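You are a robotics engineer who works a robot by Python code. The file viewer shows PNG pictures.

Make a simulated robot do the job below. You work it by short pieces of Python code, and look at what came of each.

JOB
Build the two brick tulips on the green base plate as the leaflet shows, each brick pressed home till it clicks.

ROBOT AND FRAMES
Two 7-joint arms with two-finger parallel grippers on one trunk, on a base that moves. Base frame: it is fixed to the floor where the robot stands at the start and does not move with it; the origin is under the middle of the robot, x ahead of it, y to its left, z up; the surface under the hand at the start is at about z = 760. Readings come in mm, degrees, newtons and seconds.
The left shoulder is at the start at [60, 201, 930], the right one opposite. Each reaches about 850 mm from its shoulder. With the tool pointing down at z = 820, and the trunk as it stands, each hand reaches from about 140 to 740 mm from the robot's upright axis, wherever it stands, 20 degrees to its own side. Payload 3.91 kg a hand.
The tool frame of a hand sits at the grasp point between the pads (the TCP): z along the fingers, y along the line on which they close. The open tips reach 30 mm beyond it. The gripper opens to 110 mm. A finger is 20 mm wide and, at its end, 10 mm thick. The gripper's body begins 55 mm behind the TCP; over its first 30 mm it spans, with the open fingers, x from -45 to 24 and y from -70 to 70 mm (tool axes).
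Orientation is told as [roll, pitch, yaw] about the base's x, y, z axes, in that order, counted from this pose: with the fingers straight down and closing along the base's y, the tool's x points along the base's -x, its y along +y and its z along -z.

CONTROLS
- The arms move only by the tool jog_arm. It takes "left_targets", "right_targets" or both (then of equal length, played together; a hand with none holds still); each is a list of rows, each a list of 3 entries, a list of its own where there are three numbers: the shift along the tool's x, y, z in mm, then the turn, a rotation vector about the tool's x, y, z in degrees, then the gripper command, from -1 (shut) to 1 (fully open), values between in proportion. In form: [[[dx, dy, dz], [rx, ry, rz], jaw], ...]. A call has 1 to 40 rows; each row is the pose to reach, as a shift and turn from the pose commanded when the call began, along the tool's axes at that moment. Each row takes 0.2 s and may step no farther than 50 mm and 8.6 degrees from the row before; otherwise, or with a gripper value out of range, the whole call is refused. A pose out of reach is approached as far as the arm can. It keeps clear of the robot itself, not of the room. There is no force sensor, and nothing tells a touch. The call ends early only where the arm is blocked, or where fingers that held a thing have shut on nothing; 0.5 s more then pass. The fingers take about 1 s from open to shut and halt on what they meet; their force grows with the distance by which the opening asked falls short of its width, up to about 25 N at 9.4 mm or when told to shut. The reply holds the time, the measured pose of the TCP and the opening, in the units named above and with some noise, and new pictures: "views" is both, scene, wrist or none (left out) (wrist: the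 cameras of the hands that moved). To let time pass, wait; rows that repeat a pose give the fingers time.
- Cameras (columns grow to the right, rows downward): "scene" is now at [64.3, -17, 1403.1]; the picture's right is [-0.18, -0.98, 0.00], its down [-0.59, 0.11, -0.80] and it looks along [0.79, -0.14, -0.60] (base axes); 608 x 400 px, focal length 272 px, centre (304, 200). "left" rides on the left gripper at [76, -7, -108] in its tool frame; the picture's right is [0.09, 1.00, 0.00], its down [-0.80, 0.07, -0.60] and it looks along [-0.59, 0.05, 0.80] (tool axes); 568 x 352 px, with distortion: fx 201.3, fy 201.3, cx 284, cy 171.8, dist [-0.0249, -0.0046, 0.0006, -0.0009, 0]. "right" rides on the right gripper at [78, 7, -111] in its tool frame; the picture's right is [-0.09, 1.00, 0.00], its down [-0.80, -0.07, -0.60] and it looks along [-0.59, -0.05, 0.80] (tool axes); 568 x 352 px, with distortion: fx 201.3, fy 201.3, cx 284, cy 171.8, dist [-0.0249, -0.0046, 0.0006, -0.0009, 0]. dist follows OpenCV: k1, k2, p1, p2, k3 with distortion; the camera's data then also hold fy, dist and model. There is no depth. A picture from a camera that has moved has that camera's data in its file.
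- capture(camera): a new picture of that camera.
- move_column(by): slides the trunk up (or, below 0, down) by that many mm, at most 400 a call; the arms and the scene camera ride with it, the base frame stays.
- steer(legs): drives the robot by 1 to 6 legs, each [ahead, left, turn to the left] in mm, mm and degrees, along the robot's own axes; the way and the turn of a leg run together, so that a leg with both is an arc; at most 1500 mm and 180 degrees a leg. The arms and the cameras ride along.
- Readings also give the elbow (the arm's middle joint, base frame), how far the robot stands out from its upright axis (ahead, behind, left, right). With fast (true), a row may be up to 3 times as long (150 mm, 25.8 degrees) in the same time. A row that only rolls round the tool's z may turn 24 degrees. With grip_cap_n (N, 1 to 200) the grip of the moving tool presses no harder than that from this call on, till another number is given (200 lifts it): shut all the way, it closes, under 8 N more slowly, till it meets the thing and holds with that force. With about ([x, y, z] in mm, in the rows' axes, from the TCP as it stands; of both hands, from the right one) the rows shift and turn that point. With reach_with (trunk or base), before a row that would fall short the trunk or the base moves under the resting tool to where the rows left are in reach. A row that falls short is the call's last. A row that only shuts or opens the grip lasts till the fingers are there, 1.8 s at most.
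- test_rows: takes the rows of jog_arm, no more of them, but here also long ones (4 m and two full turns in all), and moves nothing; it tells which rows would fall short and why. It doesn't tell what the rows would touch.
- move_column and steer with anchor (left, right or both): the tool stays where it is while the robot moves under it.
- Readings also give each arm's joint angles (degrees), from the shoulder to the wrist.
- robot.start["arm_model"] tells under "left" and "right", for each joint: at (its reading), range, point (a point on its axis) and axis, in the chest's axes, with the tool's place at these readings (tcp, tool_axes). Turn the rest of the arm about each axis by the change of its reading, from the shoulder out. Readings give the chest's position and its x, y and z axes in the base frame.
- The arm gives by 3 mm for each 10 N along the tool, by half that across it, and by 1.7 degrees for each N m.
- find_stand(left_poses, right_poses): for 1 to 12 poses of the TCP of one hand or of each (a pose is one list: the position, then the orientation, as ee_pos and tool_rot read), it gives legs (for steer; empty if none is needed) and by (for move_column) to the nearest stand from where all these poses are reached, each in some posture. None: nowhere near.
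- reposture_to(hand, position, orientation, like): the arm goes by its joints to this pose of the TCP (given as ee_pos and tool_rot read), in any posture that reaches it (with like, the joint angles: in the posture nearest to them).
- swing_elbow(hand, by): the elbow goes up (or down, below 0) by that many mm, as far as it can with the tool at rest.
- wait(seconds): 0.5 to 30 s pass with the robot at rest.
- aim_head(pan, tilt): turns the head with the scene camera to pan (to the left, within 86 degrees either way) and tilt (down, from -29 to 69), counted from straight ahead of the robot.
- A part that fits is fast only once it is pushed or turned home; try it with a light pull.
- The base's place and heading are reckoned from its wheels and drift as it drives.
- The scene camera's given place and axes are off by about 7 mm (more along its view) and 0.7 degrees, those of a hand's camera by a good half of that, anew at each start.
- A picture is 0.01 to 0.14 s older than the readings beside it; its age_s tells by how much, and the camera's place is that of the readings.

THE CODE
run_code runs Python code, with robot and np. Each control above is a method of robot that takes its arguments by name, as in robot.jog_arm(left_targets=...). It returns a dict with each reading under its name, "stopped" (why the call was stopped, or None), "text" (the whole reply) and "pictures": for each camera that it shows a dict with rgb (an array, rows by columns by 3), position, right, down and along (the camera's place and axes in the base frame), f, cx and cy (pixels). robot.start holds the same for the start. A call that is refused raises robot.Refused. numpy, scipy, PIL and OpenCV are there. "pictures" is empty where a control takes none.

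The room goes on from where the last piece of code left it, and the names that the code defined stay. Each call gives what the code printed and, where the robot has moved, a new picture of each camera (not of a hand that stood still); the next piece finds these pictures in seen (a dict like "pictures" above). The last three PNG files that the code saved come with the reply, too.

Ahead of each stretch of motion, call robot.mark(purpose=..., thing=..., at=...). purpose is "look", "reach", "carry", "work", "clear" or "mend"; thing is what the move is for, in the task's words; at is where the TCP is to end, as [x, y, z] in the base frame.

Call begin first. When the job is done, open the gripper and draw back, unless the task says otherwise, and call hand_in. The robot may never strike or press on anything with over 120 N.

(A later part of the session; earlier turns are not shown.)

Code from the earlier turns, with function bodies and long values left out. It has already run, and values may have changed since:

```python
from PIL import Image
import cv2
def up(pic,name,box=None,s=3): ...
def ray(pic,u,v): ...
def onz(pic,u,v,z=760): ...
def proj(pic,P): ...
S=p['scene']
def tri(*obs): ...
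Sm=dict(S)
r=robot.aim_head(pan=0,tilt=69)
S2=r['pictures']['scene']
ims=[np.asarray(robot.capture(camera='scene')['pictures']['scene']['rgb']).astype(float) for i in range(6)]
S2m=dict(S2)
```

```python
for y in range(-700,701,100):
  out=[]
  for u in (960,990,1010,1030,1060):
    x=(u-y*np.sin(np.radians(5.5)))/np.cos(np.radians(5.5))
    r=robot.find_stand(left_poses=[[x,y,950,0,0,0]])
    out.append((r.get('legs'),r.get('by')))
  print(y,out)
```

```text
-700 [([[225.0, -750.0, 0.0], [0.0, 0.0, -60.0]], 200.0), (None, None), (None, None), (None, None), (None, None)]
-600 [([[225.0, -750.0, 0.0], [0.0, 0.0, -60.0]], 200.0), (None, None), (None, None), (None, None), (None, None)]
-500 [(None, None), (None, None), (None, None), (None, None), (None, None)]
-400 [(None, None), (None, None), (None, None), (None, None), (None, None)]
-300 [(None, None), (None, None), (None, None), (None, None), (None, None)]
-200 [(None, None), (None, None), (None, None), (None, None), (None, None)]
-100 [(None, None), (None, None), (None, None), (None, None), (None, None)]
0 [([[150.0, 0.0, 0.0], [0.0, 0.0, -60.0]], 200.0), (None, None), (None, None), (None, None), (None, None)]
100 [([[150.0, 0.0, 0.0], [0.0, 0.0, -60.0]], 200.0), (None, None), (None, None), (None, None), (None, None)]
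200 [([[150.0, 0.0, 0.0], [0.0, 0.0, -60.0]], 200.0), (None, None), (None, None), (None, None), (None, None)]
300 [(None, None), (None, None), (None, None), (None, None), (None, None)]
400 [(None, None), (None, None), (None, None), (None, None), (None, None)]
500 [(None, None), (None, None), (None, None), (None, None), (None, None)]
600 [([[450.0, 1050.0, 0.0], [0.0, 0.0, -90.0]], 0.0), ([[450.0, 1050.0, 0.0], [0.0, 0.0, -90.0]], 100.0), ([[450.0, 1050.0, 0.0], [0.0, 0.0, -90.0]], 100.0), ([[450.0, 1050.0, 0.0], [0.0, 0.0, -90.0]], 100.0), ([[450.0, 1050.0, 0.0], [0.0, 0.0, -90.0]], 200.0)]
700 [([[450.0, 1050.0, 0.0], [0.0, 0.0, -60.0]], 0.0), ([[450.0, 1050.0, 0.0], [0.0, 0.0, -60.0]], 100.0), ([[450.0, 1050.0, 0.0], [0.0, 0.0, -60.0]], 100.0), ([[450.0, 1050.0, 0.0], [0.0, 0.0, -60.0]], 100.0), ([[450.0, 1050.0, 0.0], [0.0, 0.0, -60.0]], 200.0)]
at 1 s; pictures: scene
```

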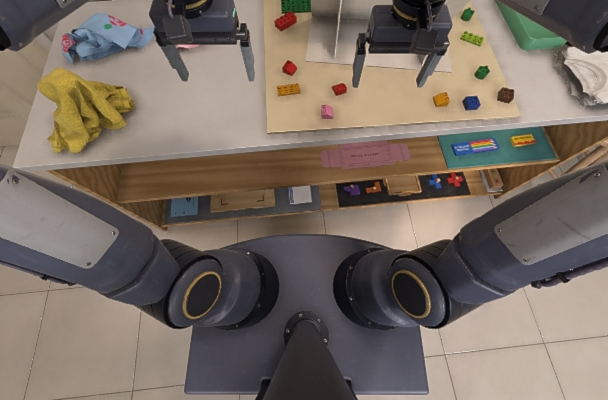

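```python
from scipy.spatial.transform import Rotation as Rot
from scipy.optimize import least_squares
AM=robot.start['arm_model']
R0=np.diag([-1.,1,-1])
def rpy2R(r): return Rot.from_euler('xyz',r,degrees=True).as_matrix()@R0
def R2rpy(R): return Rot.from_matrix(R@R0.T).as_euler('xyz',degrees=True)
def fk(q,h='left'):
    m=AM[h];R=np.eye(3);t=np.zeros(3);pts=[]
    for i in range(7):
        a=np.array(m['axis'][i]);a=a/np.linalg.norm(a);P=np.array(m['point'][i])
        pts.append(R@P+t)
        Ri=Rot.from_rotvec(a*np.radians(q[i]-m['at'][i])).as_matrix()
        t=R@(P-Ri@P)+t;R=R@Ri
    return R@np.array(m['tcp'])+t,R@np.array(m['tool_axes']).T,np.array(pts)
q0=np.array(AM['left']['at'])
for e in (2,5,10,15,20,30,40,50,60):
    q=q0.copy();q[3]=e;_,_,P=fk(q);print(e,np.linalg.norm(P[5]-P[1]).round(1))
res=set()
for y in range(-600,601,50):
  for u in (850,880,900,920,940,955,970,980):
    x=(u-y*np.sin(np.radians(5.5)))/np.cos(np.radians(5.5))
    for k in ('left_poses','right_poses'):
      r=robot.find_stand(**{k:[[x,y,850,0,0,0]]})
      if r.get('legs'):
        l=r['legs'];res.add((round(l[0][0]*np.cos(np.radians(5.5))+l[0][1]*np.sin(np.radians(5.5))),l[0][0],l[0][1],l[-1][2]))
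for a in sorted(res)[-40:]: print(a)
```

```text
2 649.9
5 649.4
10 647.5
15 644.4
20 640.1
30 627.9
40 610.9
50 589.2
60 563.1
(103, 75.0, 300.0, -60.0)
(103, 75.0, 300.0, 60.0)
(106, 150.0, -450.0, -60.0)
(106, 150.0, -450.0, 60.0)
(111, 75.0, 375.0, -60.0)
(111, 75.0, 375.0, 60.0)
(113, 150.0, -375.0, -60.0)
(113, 150.0, -375.0, 60.0)
(118, 75.0, 450.0, -60.0)
(118, 75.0, 450.0, 60.0)
(121, 150.0, -300.0, -60.0)
(121, 150.0, -300.0, 60.0)
(125, 75.0, 525.0, -60.0)
(125, 75.0, 525.0, 60.0)
(128, 150.0, -225.0, -60.0)
(128, 150.0, -225.0, 60.0)
(132, 75.0, 600.0, 60.0)
(135, 150.0, -150.0, -60.0)
(135, 150.0, -150.0, 60.0)
(142, 150.0, -75.0, -60.0)
(142, 150.0, -75.0, 60.0)
(149, 150.0, 0.0, -60.0)
(149, 150.0, 0.0, -30.0)
(149, 150.0, 0.0, 60.0)
(149, 150.0, 0.0, 90.0)
(152, 225.0, -750.0, -60.0)
(152, 225.0, -750.0, -30.0)
(152, 225.0, -750.0, 60.0)
(152, 225.0, -750.0, 90.0)
(474, 375.0, 1050.0, -90.0)
(474, 375.0, 1050.0, 0.0)
(549, 450.0, 1050.0, -90.0)
(549, 450.0, 1050.0, 0.0)
(549, 450.0, 1050.0, 15.0)
(705, 600.0, 1125.0, 0.0)
at 1 s; pictures: scene
```

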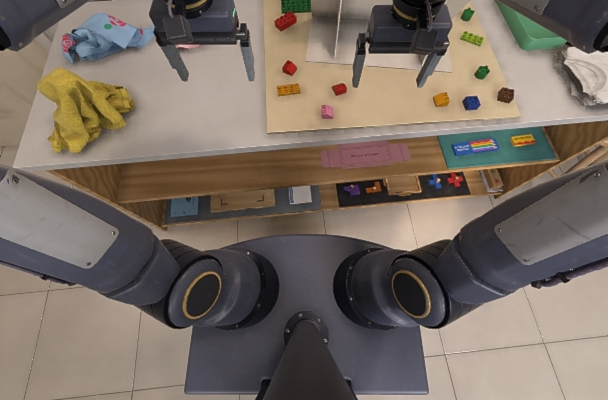

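```python
robot.mark(purpose='look',thing='leaflet (its face is turned to the wall) and green base plate',at=[481,-439,1213])
r=robot.move_column(by=200)
print(r['text'])
x0,y0,h0=r['robot x, y, heading']
H=-65.
d=np.array([156-x0,-130-y0]);c,s=np.cos(np.radians(H)),np.sin(np.radians(H))
r=robot.steer(legs=[[0,0,H-h0],[c*d[0]+s*d[1],-s*d[0]+c*d[1],0]])
print(r['text'])
r=robot.aim_head(pan=58,tilt=50)
print(r['text'])
S3=r['pictures']['scene'];last=r
up(S3,'a.png',None,3)
```

```text
t: 4.4
left_ee_pos: [416.2, 159.9, 1212.3]
left_tool_rot: [0.0, 0.1, 0.0]
left_gripper_width: 109.9
left_joint angles: [-19.9, 13.3, 1.5, 90.4, -19.1, 84.3, 24.7]
left_elbow: [134.5, 289.6, 1449.1]
right_ee_pos: [419.4, -153.4, 1192.8]
right_tool_rot: [0.1, 0.1, 0.0]
right_gripper_width: 110.2
right_joint angles: [-18.8, 14.4, 2.7, 92.6, -19.5, 81.2, 25.9]
right_elbow: [141.0, -285.8, 1448.7]
trunk travel left (down, up): [-574.0, 16.0]
robot x, y, heading: [-2.5, 2.2, 0.3]
stands out: [469.0, 287.0, 362.0, 360.0]
chest position: [1.9, 0.2, 1130.7]
chest axes: [[1.0, 0.0, -0.0016], [0.0, 1.0, 0.0], [0.0016, 0.0, 1.0]]
head pan, tilt: [0.0, 68.7]
t: 9.2
left_ee_pos: [461.8, -464.0, 1212.3]
left_tool_rot: [0.0, 0.2, -67.4]
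left_gripper_width: 109.9
left_joint angles: [-20.0, 13.3, 1.6, 90.3, -19.0, 84.5, 24.7]
left_elbow: [472.5, -152.2, 1446.4]
right_ee_pos: [173.7, -585.6, 1194.0]
right_tool_rot: [0.0, 0.2, -67.4]
right_gripper_width: 110.2
right_joint angles: [-18.8, 14.4, 2.7, 92.6, -19.5, 81.2, 25.8]
right_elbow: [-57.4, -378.3, 1447.9]
trunk travel left (down, up): [-575.0, 15.0]
robot x, y, heading: [154.5, -139.5, -67.5]
stands out: [470.0, 287.0, 362.0, 360.0]
chest position: [155.3, -143.0, 1130.6]
chest axes: [[0.384, -0.9233, -0.0019], [0.9233, 0.384, -0.0001], [0.0008, -0.0017, 1.0]]
head pan, tilt: [0.0, 68.7]
t: 10.9
left_ee_pos: [460.6, -462.9, 1212.5]
left_tool_rot: [0.0, 0.1, -67.4]
left_gripper_width: 109.9
left_joint angles: [-20.0, 13.2, 1.6, 90.3, -19.0, 84.5, 24.7]
left_elbow: [472.5, -152.2, 1446.4]
right_ee_pos: [173.7, -585.0, 1193.4]
right_tool_rot: [0.0, 0.1, -67.4]
right_gripper_width: 110.2
right_joint angles: [-18.8, 14.3, 2.7, 92.6, -19.5, 81.2, 25.9]
right_elbow: [-59.7, -379.4, 1447.3]
trunk travel left (down, up): [-575.0, 15.0]
robot x, y, heading: [154.4, -139.4, -67.5]
stands out: [469.0, 287.0, 362.0, 360.0]
chest position: [155.0, -142.5, 1130.6]
chest axes: [[0.384, -0.9233, -0.0015], [0.9233, 0.384, 0.0], [0.0006, -0.0014, 1.0]]
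head pan, tilt: [58.0, 50.0]
at 11 s; pictures: scene, right, left, a.png
```

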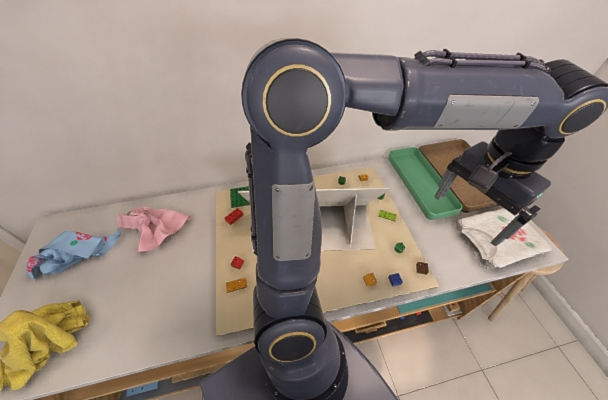

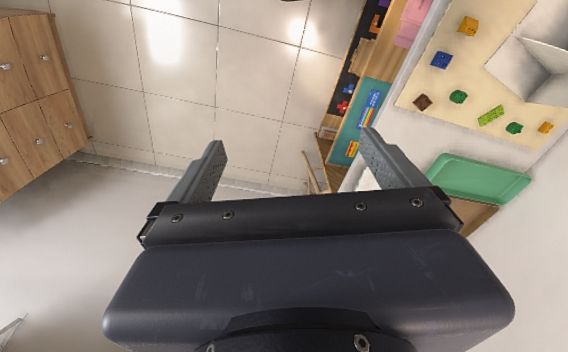

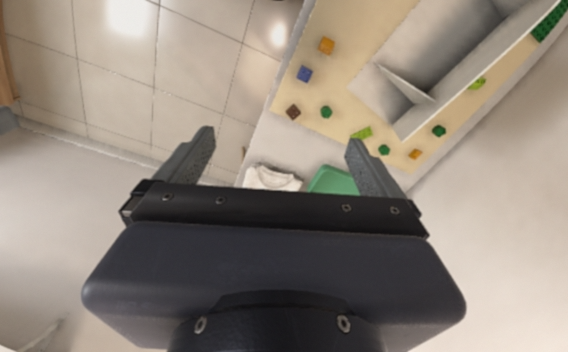

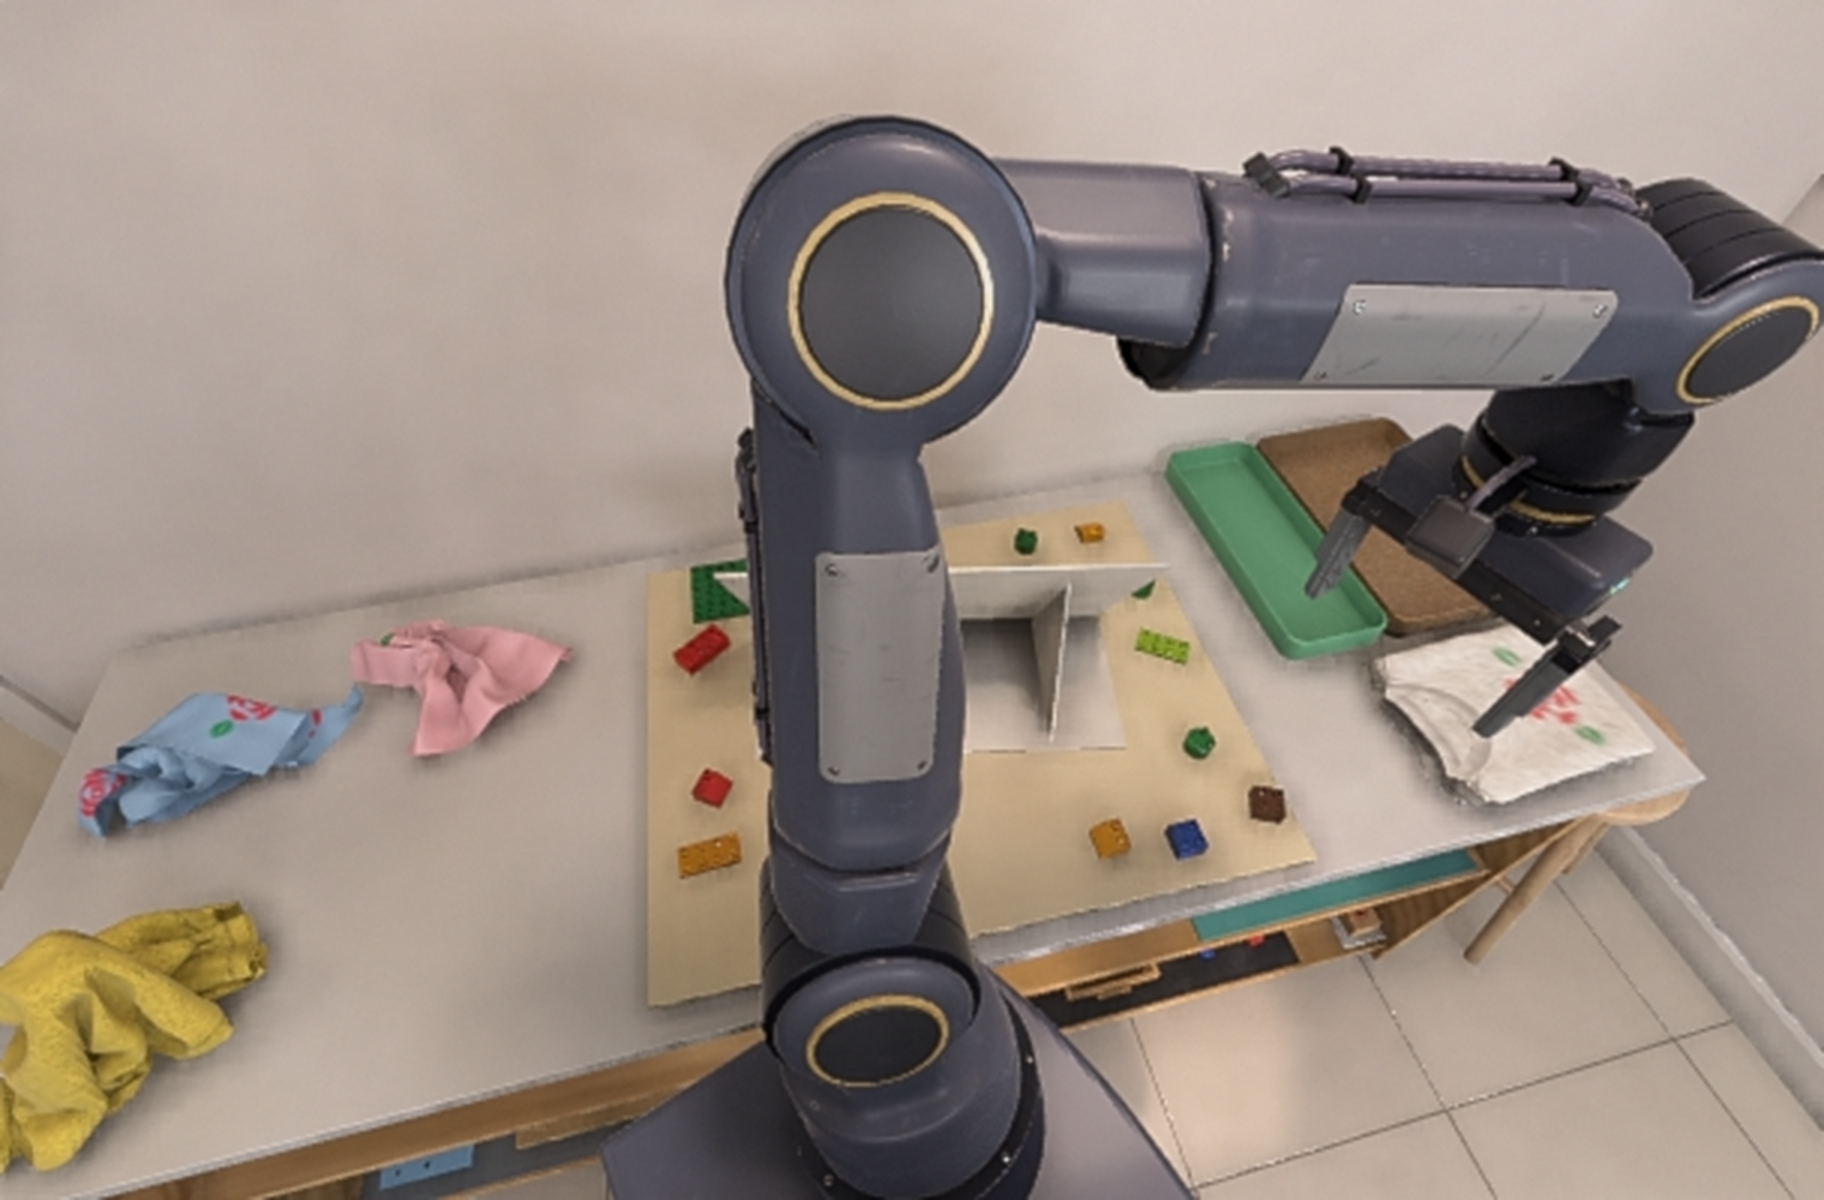

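```python
for n,(u,v,z) in dict(backL=(130,645,760),backM=(700,550,760),backR=(1160,470,760),matBL=(648,575,760),matBR=(1122,502,760),matFL=(650,1005,760),matFR=(1316,860,760),topL=(713,576,1008),topR=(1167,567,1008),g3=(1026,541,772),o12=(1089,532,772),plBL=(692,567,762),plFL=(693,622,762)).items():
    print(n,onz(S3,u/3,v/3,z).round())
print(tri((S,200+292/5,130+173/5),(S3,713/3,576/3)))
c=robot.capture(camera='left');print(c.keys(),c['text'],{a:b for a,b in c['pictures']['left'].items() if a!='rgb'})
from scipy.spatial.transform import Slerp
CMD={}
def sync(r,h='left'):
    CMD[h]=[np.array(r[h+'_ee_pos'],float),rpy2R(r[h+'_tool_rot'])]
sync(last);sync(last,'right')
JAW={'left':1.0,'right':1.0}
def w2j(w): return float(np.clip(w/55.-1,-1,1))
def mkpath(wps,h='left',step=40,astep=7.5,blend=True,ease=True):
    """wps: list of (pos,R,jaw). returns list of absolute (pos,R,jaw)"""
    P,R=CMD[h];j=JAW[h]
    dense=[(P,R,j)];cost=[0]
    for w in wps:
        p1=np.array(w[0],float);R1=R if w[1] is None else w[1];j1=j if len(w)<3 or w[2] is None else w[2]
        st=w[3] if len(w)>3 else step
        rv=Rot.from_matrix(R1@R.T).as_rotvec()
        c=max(np.linalg.norm(p1-P)/st,np.degrees(np.linalg.norm(rv))/astep,1e-3)
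        n=max(2,int(np.ceil(c*20)))
        for i in range(1,n+1):
            t=i/n
            dense.append((P+(p1-P)*t,Rot.from_rotvec(rv*t).as_matrix()@R,j+(j1-j)*t));cost.append(cost[-1]+c/n)
        P,R,j=p1,R1,j1
    cost=np.array(cost);T=cost[-1]
    if ease and T>2:
        n=int(np.ceil(T+1.15));wt=np.ones(n);wt[0]=.5;wt[-1]=.45
    else:
        n=max(1,int(np.ceil(T-1e-6)));wt=np.ones(n)
    ts=np.cumsum(wt)/wt.sum()*T
    out=[]
    for t in ts[:-1]:
        i=int(np.argmin(abs(cost-t)));out.append(dense[i])
    out.append(dense[-1])
    return out
def torows(path,h='left'):
    P,R=CMD[h]
    return [[(R.T@(p-P)).round(3).tolist(),np.degrees(Rot.from_matrix(R.T@Rn).as_rotvec()).round(3).tolist(),round(float(j),4)] for p,Rn,j in path]
def test(wps,h='left',**k):
    path=mkpath(wps,h,**k);print(len(path),'rows')
    r=robot.test_rows(**{h+'_targets':torows(path,h)[:40]});print(r['text']);return r
def go(wps,h='left',cap=None,quiet=False,**k):
    global last
    path=mkpath(wps,h,**k)
    for i in range(0,len(path),40):
        seg=path[i:i+40]
        kw={h+'_targets':torows(seg,h)}
        if cap: kw['grip_cap_n']=cap
        r=robot.jog_arm(**kw);last=r
        CMD[h]=[seg[-1][0].copy(),seg[-1][1].copy()];JAW[h]=seg[-1][2]
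        if r['stopped']:
            print('STOPPED',r['text']);sync(r,h);return r
    if not quiet:
        print('t',r['t'],'cmd',CMD[h][0].round(1),R2rpy(CMD[h][1]).round(1),'meas',r[h+'_ee_pos'],r[h+'_tool_rot'],'w',r[h+'_gripper_width'],'q',r[h+'_joint angles'],'elbow',r[h+'_elbow'],'chest',r['chest position'])
    return r
Rl=rpy2R([0,-24,-172])
camT=np.array([76,-7,-108.])
Pl=np.array([975,-215,1125.])-Rl@camT
print(Pl,Pl-205*Rl[:,2],Rl[:,2])
wps=[([700,-330,1170],rpy2R([0,-8,-125]),1),(Pl,Rl,1)]
test(wps)
```

```text
backL [994. 746. 760.]
backM [1042.   37.  760.]
backR [1097. -653.  760.]
matBL [1007.  106.  760.]
matBR [1039. -573.  760.]
matFL [460.  82. 760.]
matFR [ 488. -596.  760.]
topL [ 760.  -25. 1008.]
topR [ 700. -452. 1008.]
g3 [ 974. -410.  772.]
o12 [ 976. -501.  772.]
plBL [1010.   47.  762.]
plFL [913.  45. 762.]
(array([ 750.56988527,  -19.50356196, 1021.89465042]), [7.9, 7.9])
dict_keys(['stopped', 'text', 'taken', 'pictures']) taken {'position': array([ 425.1, -395. , 1321.1]), 'right': array([ 8.864e-01,  4.628e-01, -1.000e-04]), 'down': array([ 0.3727, -0.7139,  0.5927]), 'along': array([ 0.2743, -0.5255, -0.8054]), 'f': 201.3, 'cx': 284.0, 'cy': 171.8, 'fy': 201.3, 'dist': array([-0.0249, -0.0046,  0.0006, -0.0009,  0.    ]), 'model': 'radial', 'age_s': 0.026}
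[ 863.72038212 -237.70812339 1057.24907545] [ 946.28993568 -226.10372941 1244.52589427] [-0.40277831 -0.0566068  -0.91354546]
16 rows
every row is in reach
at 11 s; pictures: scene
```

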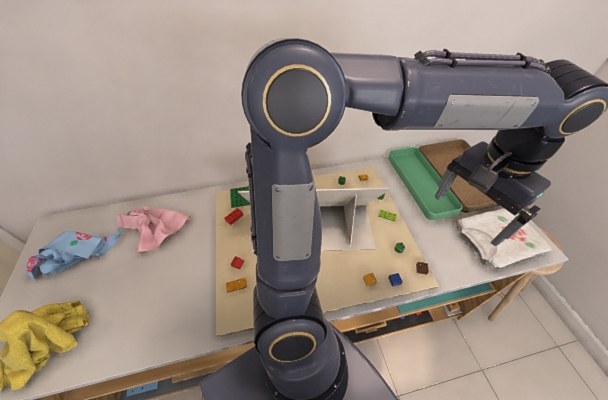

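```python
robot.mark(purpose='look',thing='leaflet',at=Pl.round().tolist())
r=go(wps)
def grab(cam='left',n=6):
    ps=[robot.capture(camera=cam)['pictures'][cam] for i in range(n)]
    o=dict(ps[-1]);o['rgb']=np.mean([np.asarray(q['rgb']).astype(float) for q in ps],0)
    o['position']=np.mean([q['position'] for q in ps],0)
    M=np.mean([[q['right'],q['down'],q['along']] for q in ps],0);U,_,Vt=np.linalg.svd(M);M=U@Vt
    o['right'],o['down'],o['along']=M
    o['pstd']=np.std([q['position'] for q in ps],0)
    if cam in CMD: o['cmd']=[CMD[cam][0].copy(),CMD[cam][1].copy()]
    o['last']={k:v for k,v in last.items() if k!='pictures'}
    return o
L1=grab();print(L1['position'],L1['pstd'])
up(L1,'a.png',None,3)
Image.open('a.png').rotate(180).save('a.png')
```

```text
t 15.2 cmd [ 863.7 -237.7 1057.2] [   0.  -24. -172.] meas [864.2, -238.1, 1056.4] [0.1, -24.2, -171.8] w 109.9 q [47.3, 42.1, -14.0, 43.6, 6.3, 101.0, -160.8] elbow [642.8, -167.4, 1309.4] chest [156.0, -142.0, 1129.7]
[ 976.2 -215.8 1125. ] [1.13686838e-13 2.84217094e-14 0.00000000e+00]
at 15 s; pictures: scene, left, a.png
```

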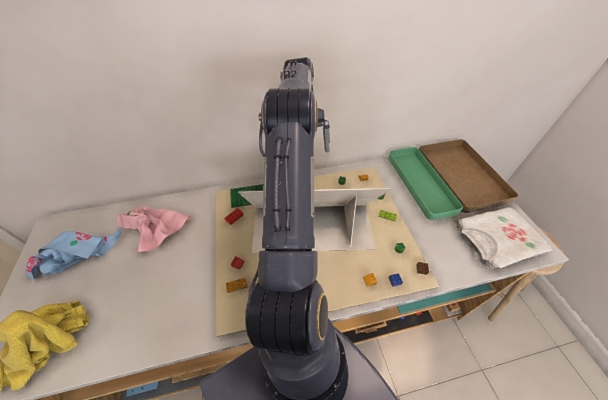

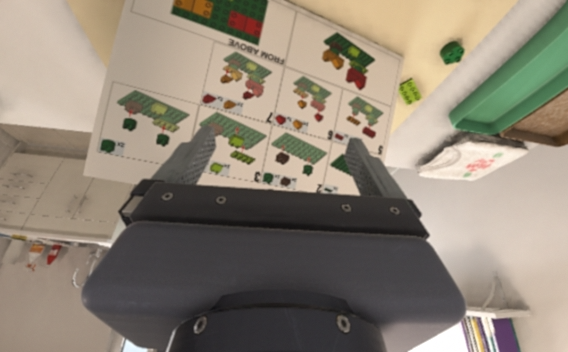

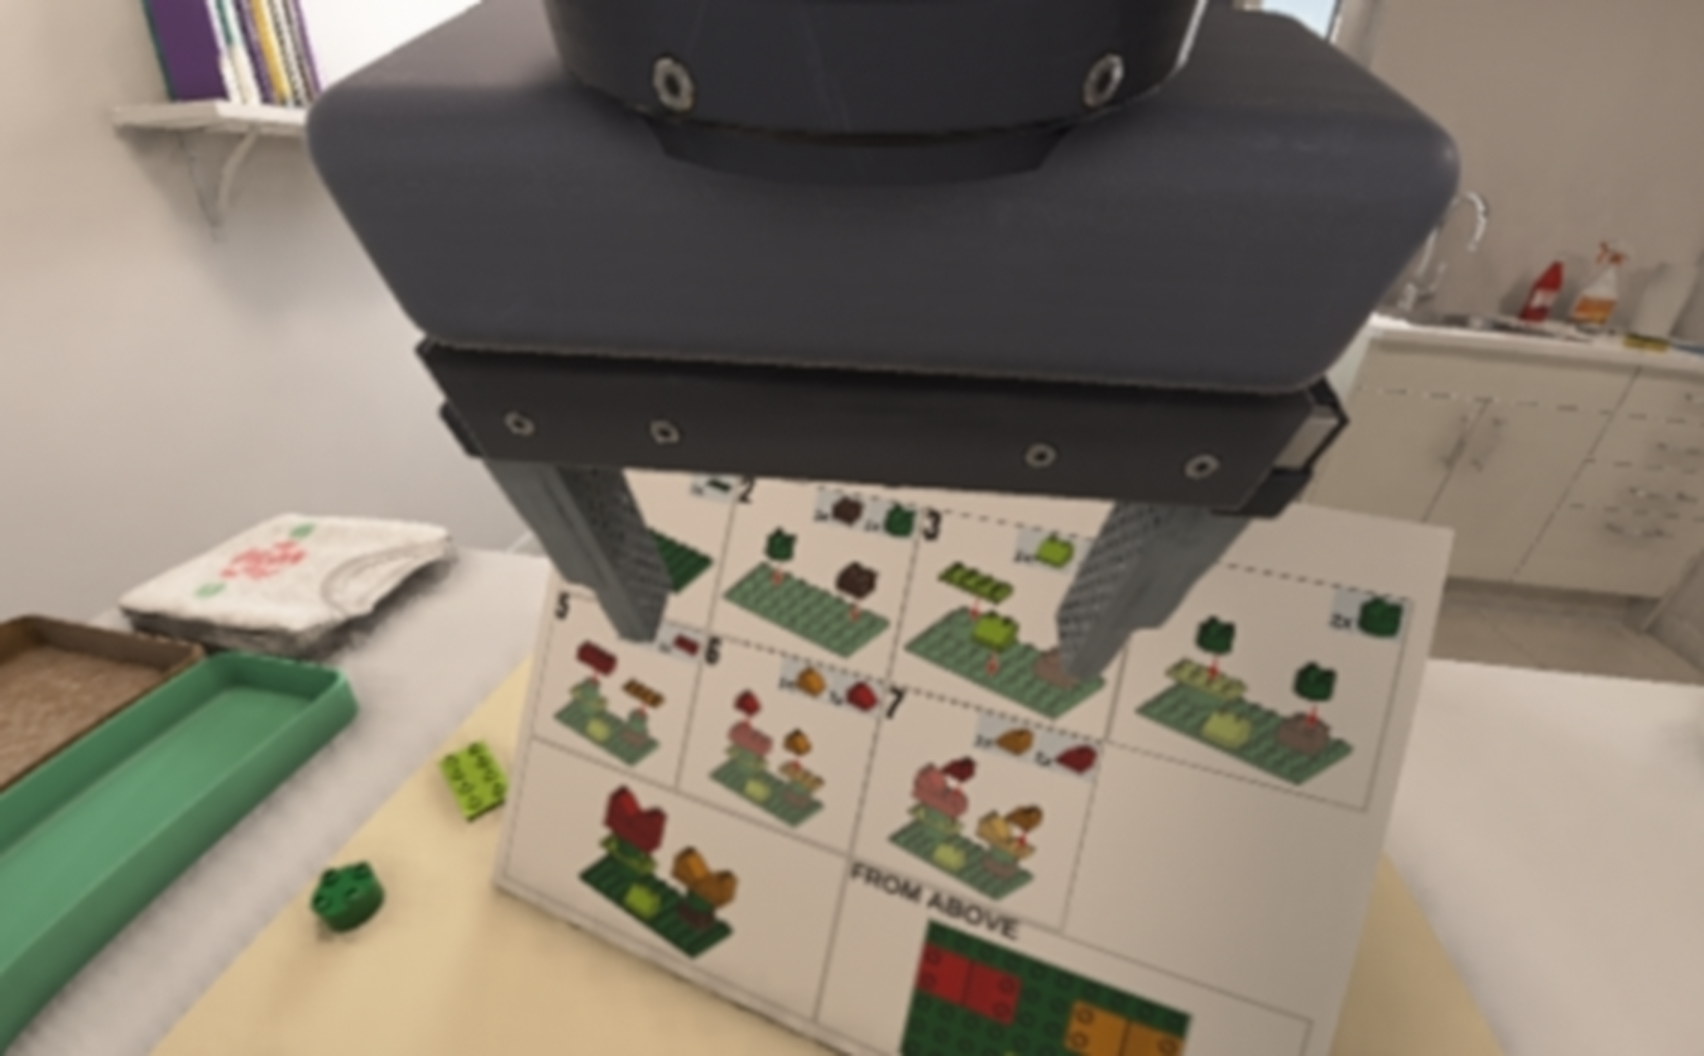

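```python
def rot2uv(x,y,s=3): return 568-x/s-0.5,352-y/s-0.5
BL=onz(L1,*rot2uv(497,882),765);TR=onz(L1,*rot2uv(1452,528),1012);B2=onz(L1,*rot2uv(850,1052),765)
print(BL,B2,TR)
ex=(B2-BL)/np.linalg.norm(B2-BL);ey=TR-BL;W=ey@ex;ey=ey-W*ex;Hh=np.linalg.norm(ey);ey/=Hh
print(ex,ey,W,Hh)
def rect(pic,O,ex,ey,xr,yr,s):
    xs=np.arange(xr[0],xr[1],1/s);ys=np.arange(yr[1],yr[0],-1/s)
    X,Y=np.meshgrid(xs,ys)
    P=O+X[...,None]*ex+Y[...,None]*ey
    uv=fproj(pic,P.reshape(-1,3)).reshape(X.shape+(2,)).astype(np.float32)
    return cv2.remap(np.asarray(pic['rgb'],np.float32),uv[...,0],uv[...,1],cv2.INTER_LANCZOS4)
def fproj(pic,P):
    c=(np.atleast_2d(np.asarray(P,float))-pic['position'])@np.array([pic['right'],pic['down'],pic['along']]).T
    x=c[:,0]/c[:,2];y=c[:,1]/c[:,2]
    if pic.get('dist') is not None:
        k1,k2,p1,p2,k3=pic['dist'];r2=np.minimum(x*x+y*y,4.5);k=1+k1*r2+k2*r2*r2
        x,y=x*k+2*p1*x*y+p2*(r2+2*x*x),y*k+p1*(r2+2*y*y)+2*p2*x*y
    return np.stack([x*pic['f']+pic['cx'],y*pic['f']+pic['cy']],1)
def sharp(pic,sig=1.0,k=0.02):
    im=np.asarray(pic['rgb'],float);im=np.pad(im,((16,16),(16,16),(0,0)),mode='reflect')
    fy=np.fft.fftfreq(im.shape[0])[:,None];fx=np.fft.fftfreq(im.shape[1])[None]
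    G=np.exp(-2*np.pi**2*sig**2*(fx**2+fy**2));Wn=G*(1+k)/(G*G+k)
    o=dict(pic);o['rgb']=np.clip(np.real(np.fft.ifft2(np.fft.fft2(im,axes=(0,1))*Wn[...,None],axes=(0,1))),0,255)[16:-16,16:-16]
    return o
def save(a,n): Image.fromarray(np.clip(a,0,255).astype(np.uint8)).save(n)
L1=grab(n=16)
L1s=sharp(L1,0.95,0.01)
save(rect(L1s,BL,ex,ey,(-10,W+10),(-10,Hh+10),4)*1.2,'a.png')
```

```text
[ 818.59387547 -454.73643307  765.        ] [ 848.83666055 -231.34801513  765.        ] [ 695.34513452   -3.58051298 1012.        ]
[0.1341582  0.99095993 0.        ] [-0.58921716  0.07976944  0.80402735] 430.5426084533208 307.2034809012347
at 15 s; pictures: a.png
```

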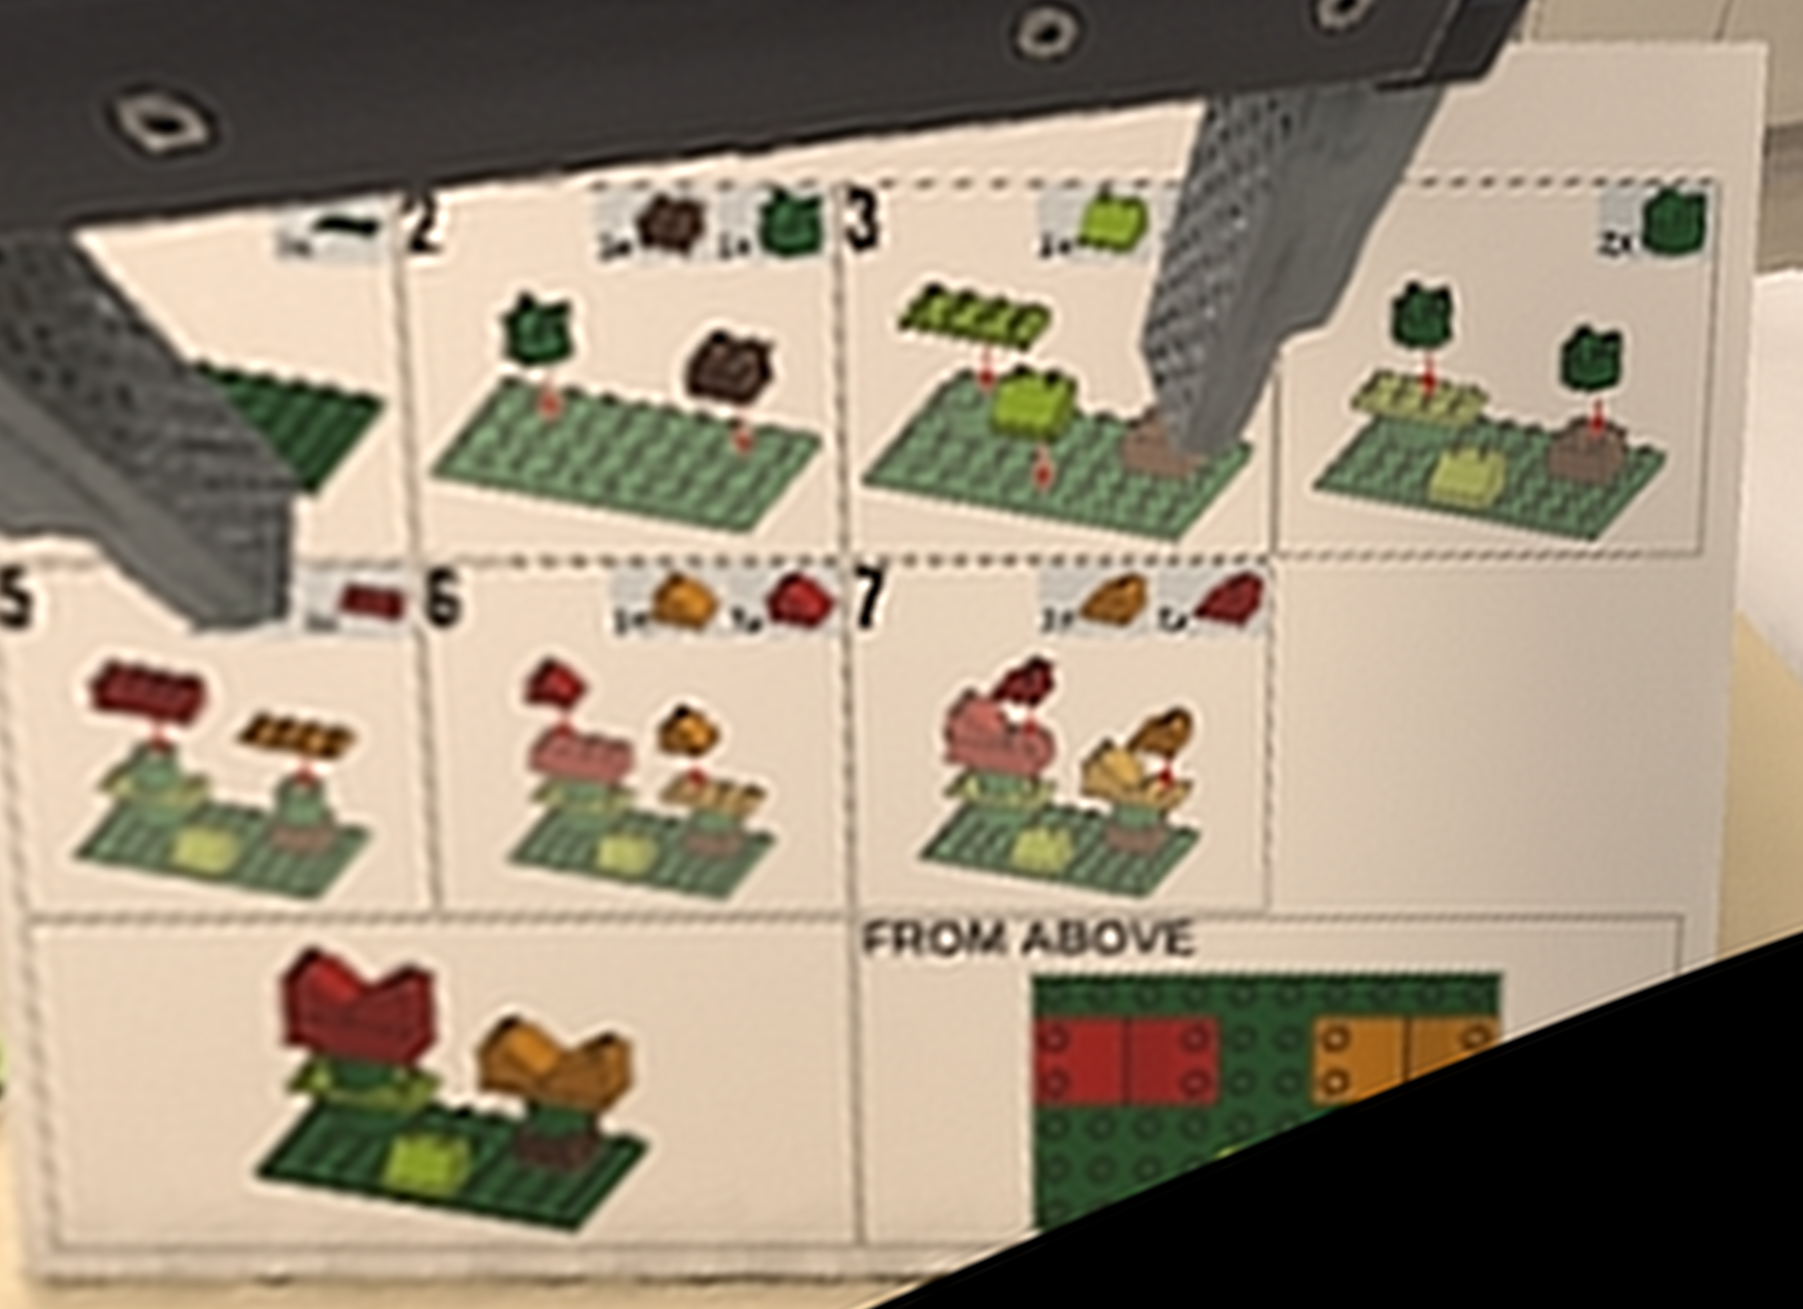

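```python
Rl2=rpy2R([0,-23,-178])
Pl2=np.array([925,-265,1185.])-Rl2@camT
robot.mark(purpose='look',thing='leaflet',at=Pl2.round().tolist())
r=go([(Pl2,Rl2,1)])
L2=grab(n=12)
L2s=sharp(L2,0.95,0.01)
save(rect(L2s,BL,ex,ey,(-20,W+10),(-10,Hh+10),4)*1.15,'a.png')
```

```text
t 16.5 cmd [ 813.2 -275.9 1115.3] [   0.  -23. -178.] meas [813.4, -273.6, 1116.4] [0.1, -23.0, -178.2] w 109.9 q [38.3, 31.4, -12.9, 54.8, 1.8, 100.7, -158.8] elbow [601.2, -167.9, 1363.5] chest [155.7, -142.0, 1129.7]
at 16 s; pictures: scene, left, a.png
```

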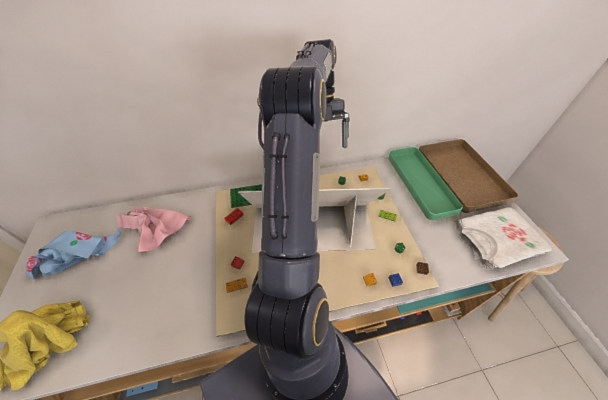

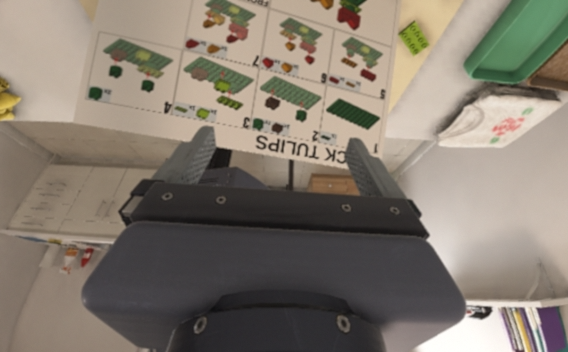

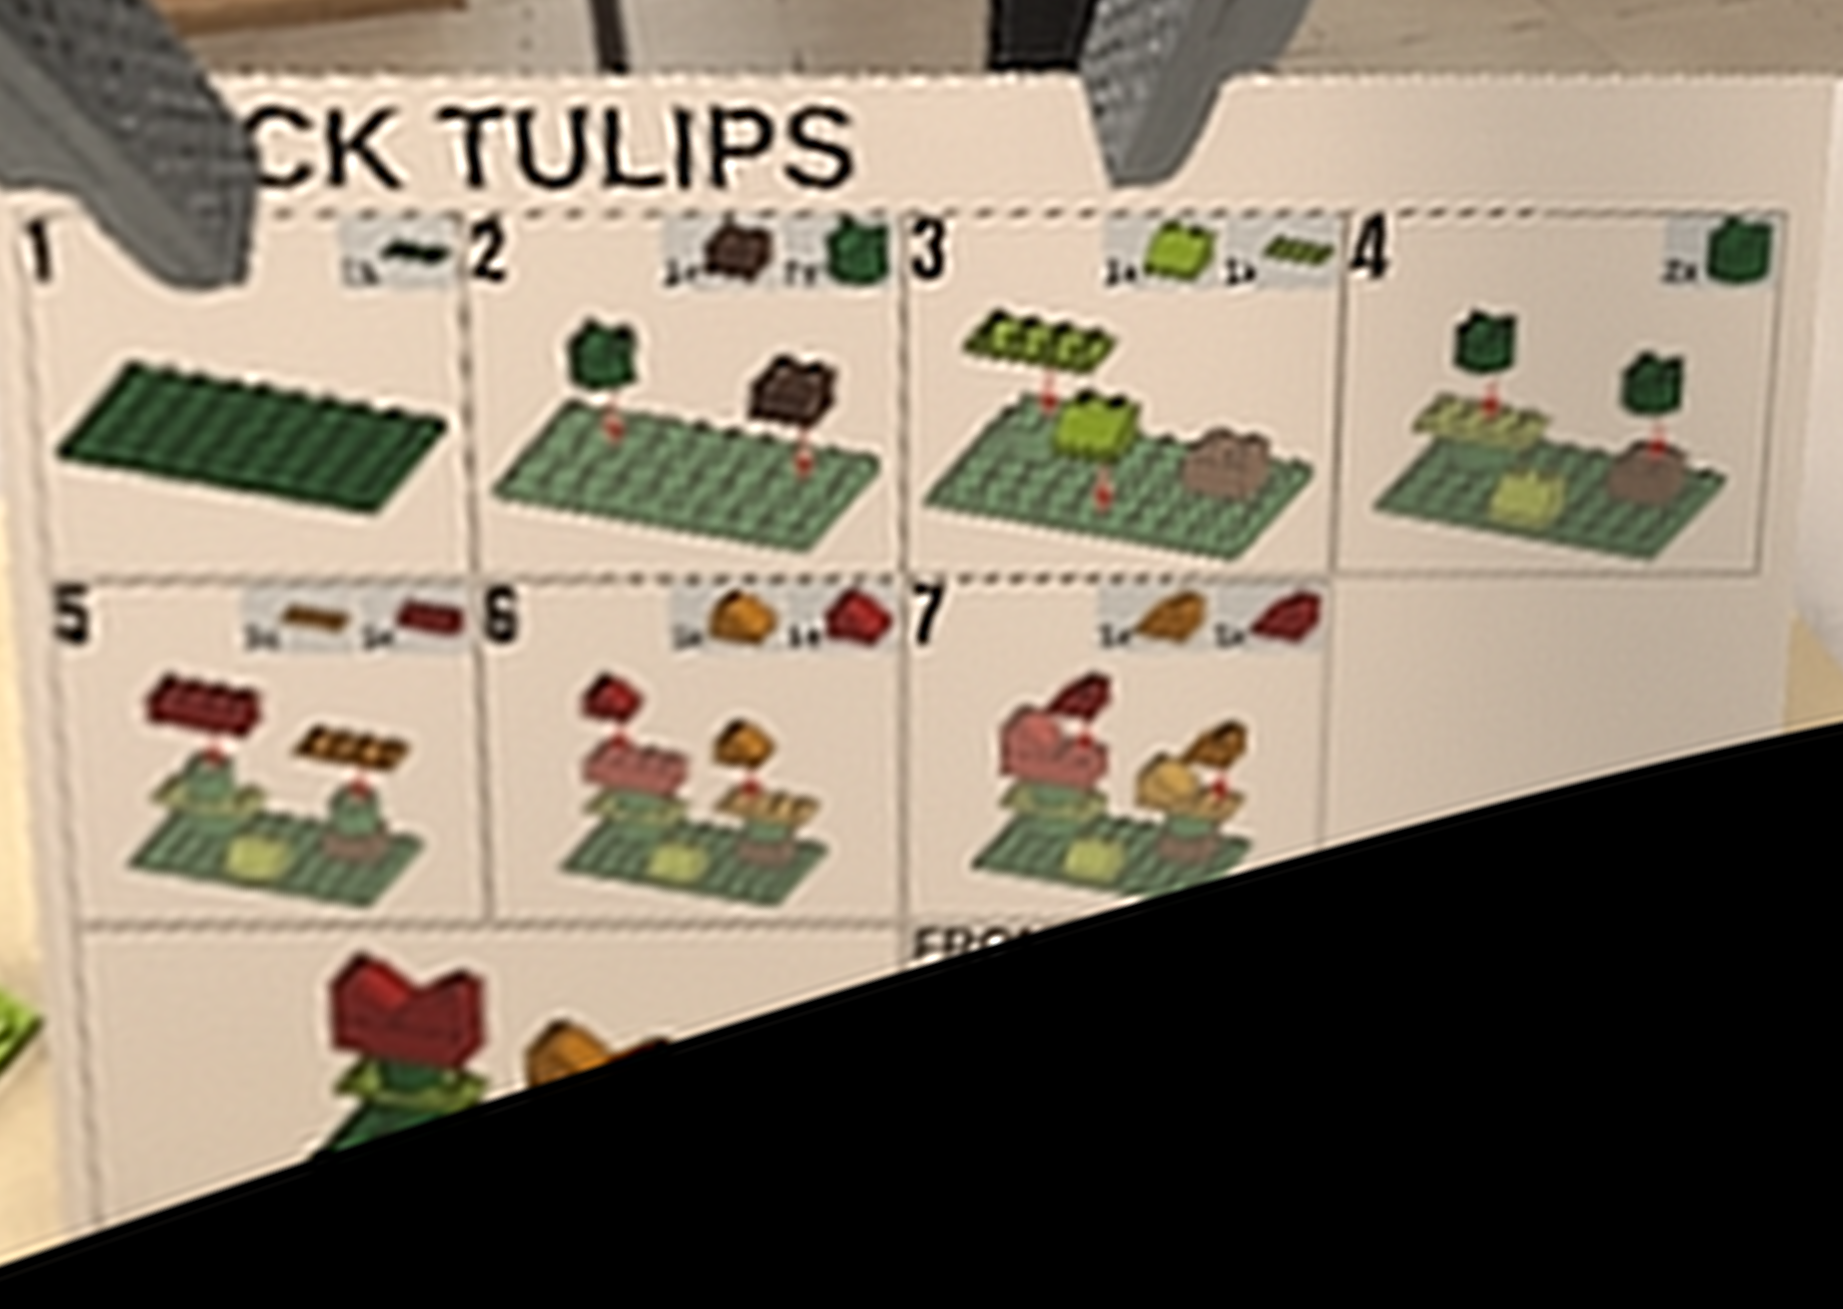

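```python
DIM=dict(p=16.,h=19.2,hp=6.4,sr=4.8,sh=3.6,gap=0.1,lip=3.4,bp=3.2,rr=15.9)
def prism(poly,z0,z1,lab,sect=None):
    F=[];n=len(poly)
    for i in range(n):
        a,b=poly[i],poly[(i+1)%n]
        F.append((np.array([[*a,z0],[*b,z0],[*b,z1],[*a,z1]]),lab+1+(i if sect is None else i*sect//n)))
    F.append((np.array([[*a,z1] for a in poly]),lab))
    return F
def circ(c,r,n=16): 
    t=np.arange(n)*2*np.pi/n;r=r*(1+(np.pi/n)**2/3);return np.stack([c[0]+r*np.cos(t),c[1]+r*np.sin(t)],1)
def model(kind,D=None):
    """origin: bottom centre. long axis / slope direction along y (high side at +y)"""
    D=D or DIM;p=D['p'];g=D['gap']
    nx,ny,h={'b22':(2,2,D['h']),'b24':(2,4,D['h']),'p24':(2,4,D['hp']),'round':(2,2,D['h']),'slope':(2,2,D['h']),'base':(6,10,D['bp'])}[kind]
    a,b=nx*p/2-g,ny*p/2-g
    st=[((i-(nx-1)/2)*p,(j-(ny-1)/2)*p) for i in range(nx) for j in range(ny)]
    if kind=='round': body=prism(circ((0,0),D['rr'],32),0,h,0,8)
    elif kind=='slope':
        st=[s for s in st if s[1]>0];l=D['lip'];y0=D.get('y0',0)
        pr=[(-b,0),(b,0),(b,h),(y0,h),(-b,l)]
        body=[(np.array([[a,y,z] for y,z in pr]),1),(np.array([[-a,y,z] for y,z in pr[::-1]]),2)]
        for i,lab in zip(range(1,5),(3,0,4,5)):
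            (y1,z1),(y2,z2)=pr[i],pr[(i+1)%5]
            body.append((np.array([[a,y1,z1],[-a,y1,z1],[-a,y2,z2],[a,y2,z2]]),lab))
    else: body=prism([(-a,-b),(a,-b),(a,b),(-a,b)],0,h,0)
    parts=[body]+[prism(circ(s,D['sr']),h,h+D['sh'],9,8) for s in st]
    V=[];idx=[];labs=[];pid=[];N=[];C=[];k=0
    for i,pt in enumerate(parts):
        for v,l in pt:
            V.append(v);idx.append((k,k+len(v)));k+=len(v);labs.append(l);pid.append(i)
            n=np.cross(v[1]-v[0],v[2]-v[1]);N.append(n/np.linalg.norm(n));C.append(v.mean(0))
    return dict(V=np.vstack(V),idx=idx,lab=np.array(labs),pid=np.array(pid),N=np.array(N),C=np.array(C),pc=np.array([[0,0,0]]+[[*s,h] for s in st]),kind=kind,h=h)
NL=18
def remodel():
    global MOD
    MOD={k:model(k) for k in ('b22','b24','p24','round','slope','base')}
remodel()
def Rz(a): return Rot.from_euler('z',a,degrees=True).as_matrix()
def labels(pic,objs,roi,S=6):
    x0,y0,x1,y1=roi;im=np.zeros(((y1-y0)*S,(x1-x0)*S),np.uint8)
    for oi,(m,t,R) in enumerate(objs):
        cam=R.T@(pic['position']-t)
        uv=fproj(pic,m['V']@R.T+t)
        q=np.round((((uv-[x0,y0])+0.5)*S-0.5)*16).astype(np.int32)
        vis=np.where(((cam-m['C'])*m['N']).sum(1)>0)[0]
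        d=np.linalg.norm(m['pc']-cam,axis=1);d[0]=1e9
        for i in vis[np.argsort(-d[m['pid'][vis]],kind='stable')]:
            a,b=m['idx'][i];cv2.fillConvexPoly(im,q[a:b],int(1+oi*NL+m['lab'][i]),8,4)
    return im
def getroi(pic,objs,mg=6):
    uv=np.vstack([fproj(pic,m['V']@R.T+t) for m,t,R in objs]);Hh_,W_=pic['rgb'].shape[:2]
    return (max(0,int(uv[:,0].min()-mg)),max(0,int(uv[:,1].min()-mg)),min(W_,int(uv[:,0].max()+mg+1)),min(Hh_,int(uv[:,1].max()+mg+1)))
_pi={}
def resid(pic,objs,roi,mask,sig,S=6,ret=False):
    x0,y0,x1,y1=roi;h,w=y1-y0,x1-x0
    im=labels(pic,objs,roi,S);n=1+NL*len(objs)
    if (h,w,S) not in _pi: _pi[(h,w,S)]=((np.arange(h*S)//S)[:,None]*w+(np.arange(w*S)//S)[None]).ravel()
    A=np.bincount(_pi[(h,w,S)]*n+im.ravel(),minlength=h*w*n).reshape(h*w,n)
    use=A.sum(0)>0;use[0]=True
    A=(A[:,use].astype(np.float32)/S/S).reshape(h,w,-1)
    A=cv2.GaussianBlur(A,(0,0),sig,borderType=cv2.BORDER_REPLICATE).reshape(h,w,-1)
    Y,X=np.mgrid[-1:1:h*1j,-1:1:w*1j]
    bg=A[...,0];ao=cv2.GaussianBlur(1-bg,(0,0),4,borderType=cv2.BORDER_REPLICATE)
    A=np.dstack([A,bg*X,bg*Y,bg*X*Y,bg*X*X,bg*Y*Y,(1-bg)*X,(1-bg)*Y,bg*ao,bg*ao*X,bg*ao*Y])
    I=np.asarray(pic['rgb'],float)[y0:y1,x0:x1]
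    Am=A[mask];Im=I[mask]
    c=np.linalg.solve(Am.T@Am+0.02*np.eye(Am.shape[1]),Am.T@Im)
    if ret: return A@c,I
    return (Am@c-Im).ravel()
def mkmask(pic,objs,roi,mg=4,excl=None):
    m=cv2.dilate((labels(pic,objs,roi,1)>0).astype(np.uint8),cv2.getStructuringElement(cv2.MORPH_ELLIPSE,(2*mg+1,2*mg+1)))>0
    if excl is not None: m&=~excl[roi[1]:roi[3],roi[0]:roi[2]]
    return m
def gn(f,x,steps,it=12,c=12.):
    x=np.array(x,float);steps=np.array(steps,float)
    cost=lambda r:np.sum(np.sqrt(1+(r/c)**2))
    r=f(x);cov=None
    for k in range(it):
        J=np.stack([(f(x+np.eye(len(x))[i]*s)-f(x-np.eye(len(x))[i]*s))/2 for i,s in enumerate(steps)],1)
        w=1/np.sqrt(1+(r/c)**2);Hs=J.T@(J*w[:,None])+1e-6*np.eye(len(x))
        dx=-np.linalg.solve(Hs,J.T@(w*r))*steps
        cov=np.sqrt(np.diag(np.linalg.inv(Hs))*np.mean(w*r*r))*steps*5
        best=None
        for a in (0.5,1,2,3.5):
            r2=f(x+a*dx)
            if cost(r2)<cost(r) and (best is None or cost(r2)<best[0]): best=(cost(r2),a,r2)
        if best is None: break
        x=x+best[1]*dx;r=best[2]
        if np.max(abs(best[1]*dx/steps))<0.05: break
    return x,np.sqrt(np.mean(r*r)),cov
def fit(pics,build,x0,steps,sig=0.9,excl=None,focus=None,rounds=2,S=6,mg=4):
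    """build(x,pic)->objs. focus: indices of objs that set the roi"""
    if isinstance(pics,dict): pics=[pics];excl=[excl]
    if excl is None: excl=[None]*len(pics)
    x=np.array(x0,float)
    for rd in range(rounds):
        sets=[];m_=mg+3 if rd<rounds-1 else mg
        for pic,e in zip(pics,excl):
            ob=build(x,pic);fo=ob if focus is None else [ob[i] for i in focus]
            roi=getroi(pic,fo,m_+3);sets.append((pic,roi,mkmask(pic,fo,roi,m_,e)))
        x,rms,cov=gn(lambda z:np.concatenate([resid(pc,build(z,pc),roi,mk,sig,S) for pc,roi,mk in sets]),x,steps)
    fit.last=[(pc,build(x,pc),roi,mk,sig) for pc,roi,mk in sets]
    return x,rms,cov
def panel(pic,objs,roi,mk,sig,size=420):
    M,I=resid(pic,objs,roi,mk,sig,ret=True);s=max(2,int(size/max(I.shape[:2])))
    big=lambda a:cv2.resize(np.clip(a,0,255).astype(np.float32),None,fx=s,fy=s,interpolation=cv2.INTER_CUBIC)
    lb=labels(pic,objs,roi,s).astype(int);l2=np.where(lb>0,(lb-1)%NL,-1);lb=np.where(l2>=10,lb-l2+10,lb)
    for oi,o in enumerate(objs):
        if o[0]['kind']=='round': lb[(lb>=2+oi*NL)&(lb<=9+oi*NL)]=2+oi*NL
    e=(lb!=np.roll(lb,1,0))|(lb!=np.roll(lb,1,1))
    gam=lambda a:255*(np.clip(a,0,255)/255)**0.65
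    O=gam(big(I));O2=O.copy();O2[e]=O2[e]*0.4+np.array([0,255,255])*0.6
    return np.hstack([O,O2,gam(big(M*mk[...,None]))])
def stack(ps):
    w=max(q.shape[1] for q in ps);return np.vstack([np.pad(q,((0,4),(0,w-q.shape[1]),(0,0))) for q in ps])
S4=grab('scene',8)
ZT=760.
BR={}
ps=[]
for n,(k,u,v) in dict(brown=('b22',1267,804),g1=('round',1199,742),lime24=('p24',1163,646),os1=('slope',1110,838),os2=('slope',1089,532),g3=('round',1026,541),red24=('b24',701,649),rs1=('slope',712,788),or24=('p24',709,855)).items():
    c=onz(S4,u/3-.5,v/3-.5,ZT+MOD[k]['h']*.6)
    b=lambda x,pic:[(MOD[k],np.array([x[0],x[1],ZT]),Rz(x[2]))]
    roi=getroi(S4,b([c[0],c[1],0],S4),5);mk=np.ones((roi[3]-roi[1],roi[2]-roi[0]),bool)
    rng={'slope':range(0,360,30),'round':range(0,90,22),'b22':range(0,90,22)}.get(k,range(0,180,30))
    res=[fit(S4,b,[c[0],c[1],a],[.7,.7,3],sig=0.5,rounds=1,mg=3) for a in rng]
    x=min(res,key=lambda r:np.sum(resid(S4,b(r[0],S4),roi,mk,.5)**2))[0]
    x,rms,cov=fit(S4,b,x,[.7,.7,3],sig=0.5,rounds=1,mg=3)
    BR[n]=(k,x);print(n,x.round(1),round(rms,1),cov.round(1));ps.append(panel(*fit.last[0],size=200))
save(stack(ps),'a.png')
```

```text
brown [ 553.2 -566.7   68.9] 8.8 [0.2 0.2 1. ]
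g1 [ 635.5 -523.    90. ] 9.9 [0.3 0.3 3.6]
lime24 [ 778.4 -534.6  148.5] 6.5 [0.3 0.3 0.8]
os1 [ 543.5 -387.4  183.6] 5.9 [0.3 0.3 1.3]
os2 [ 985.4 -503.3   91.7] 4.6 [0.4 0.3 1.5]
g3 [ 976.6 -409.2  -19. ] 7.5 [0.5 0.4 3.5]
red24 [862.5  33.9  40.7] 9.1 [0.5 0.4 1. ]
rs1 [669.9  22.2 -28.8] 4.5 [0.3 0.3 1.2]
or24 [597.   26.6   7.4] 4.9 [0.2 0.3 0.6]
at 16 s; pictures: a.png
```

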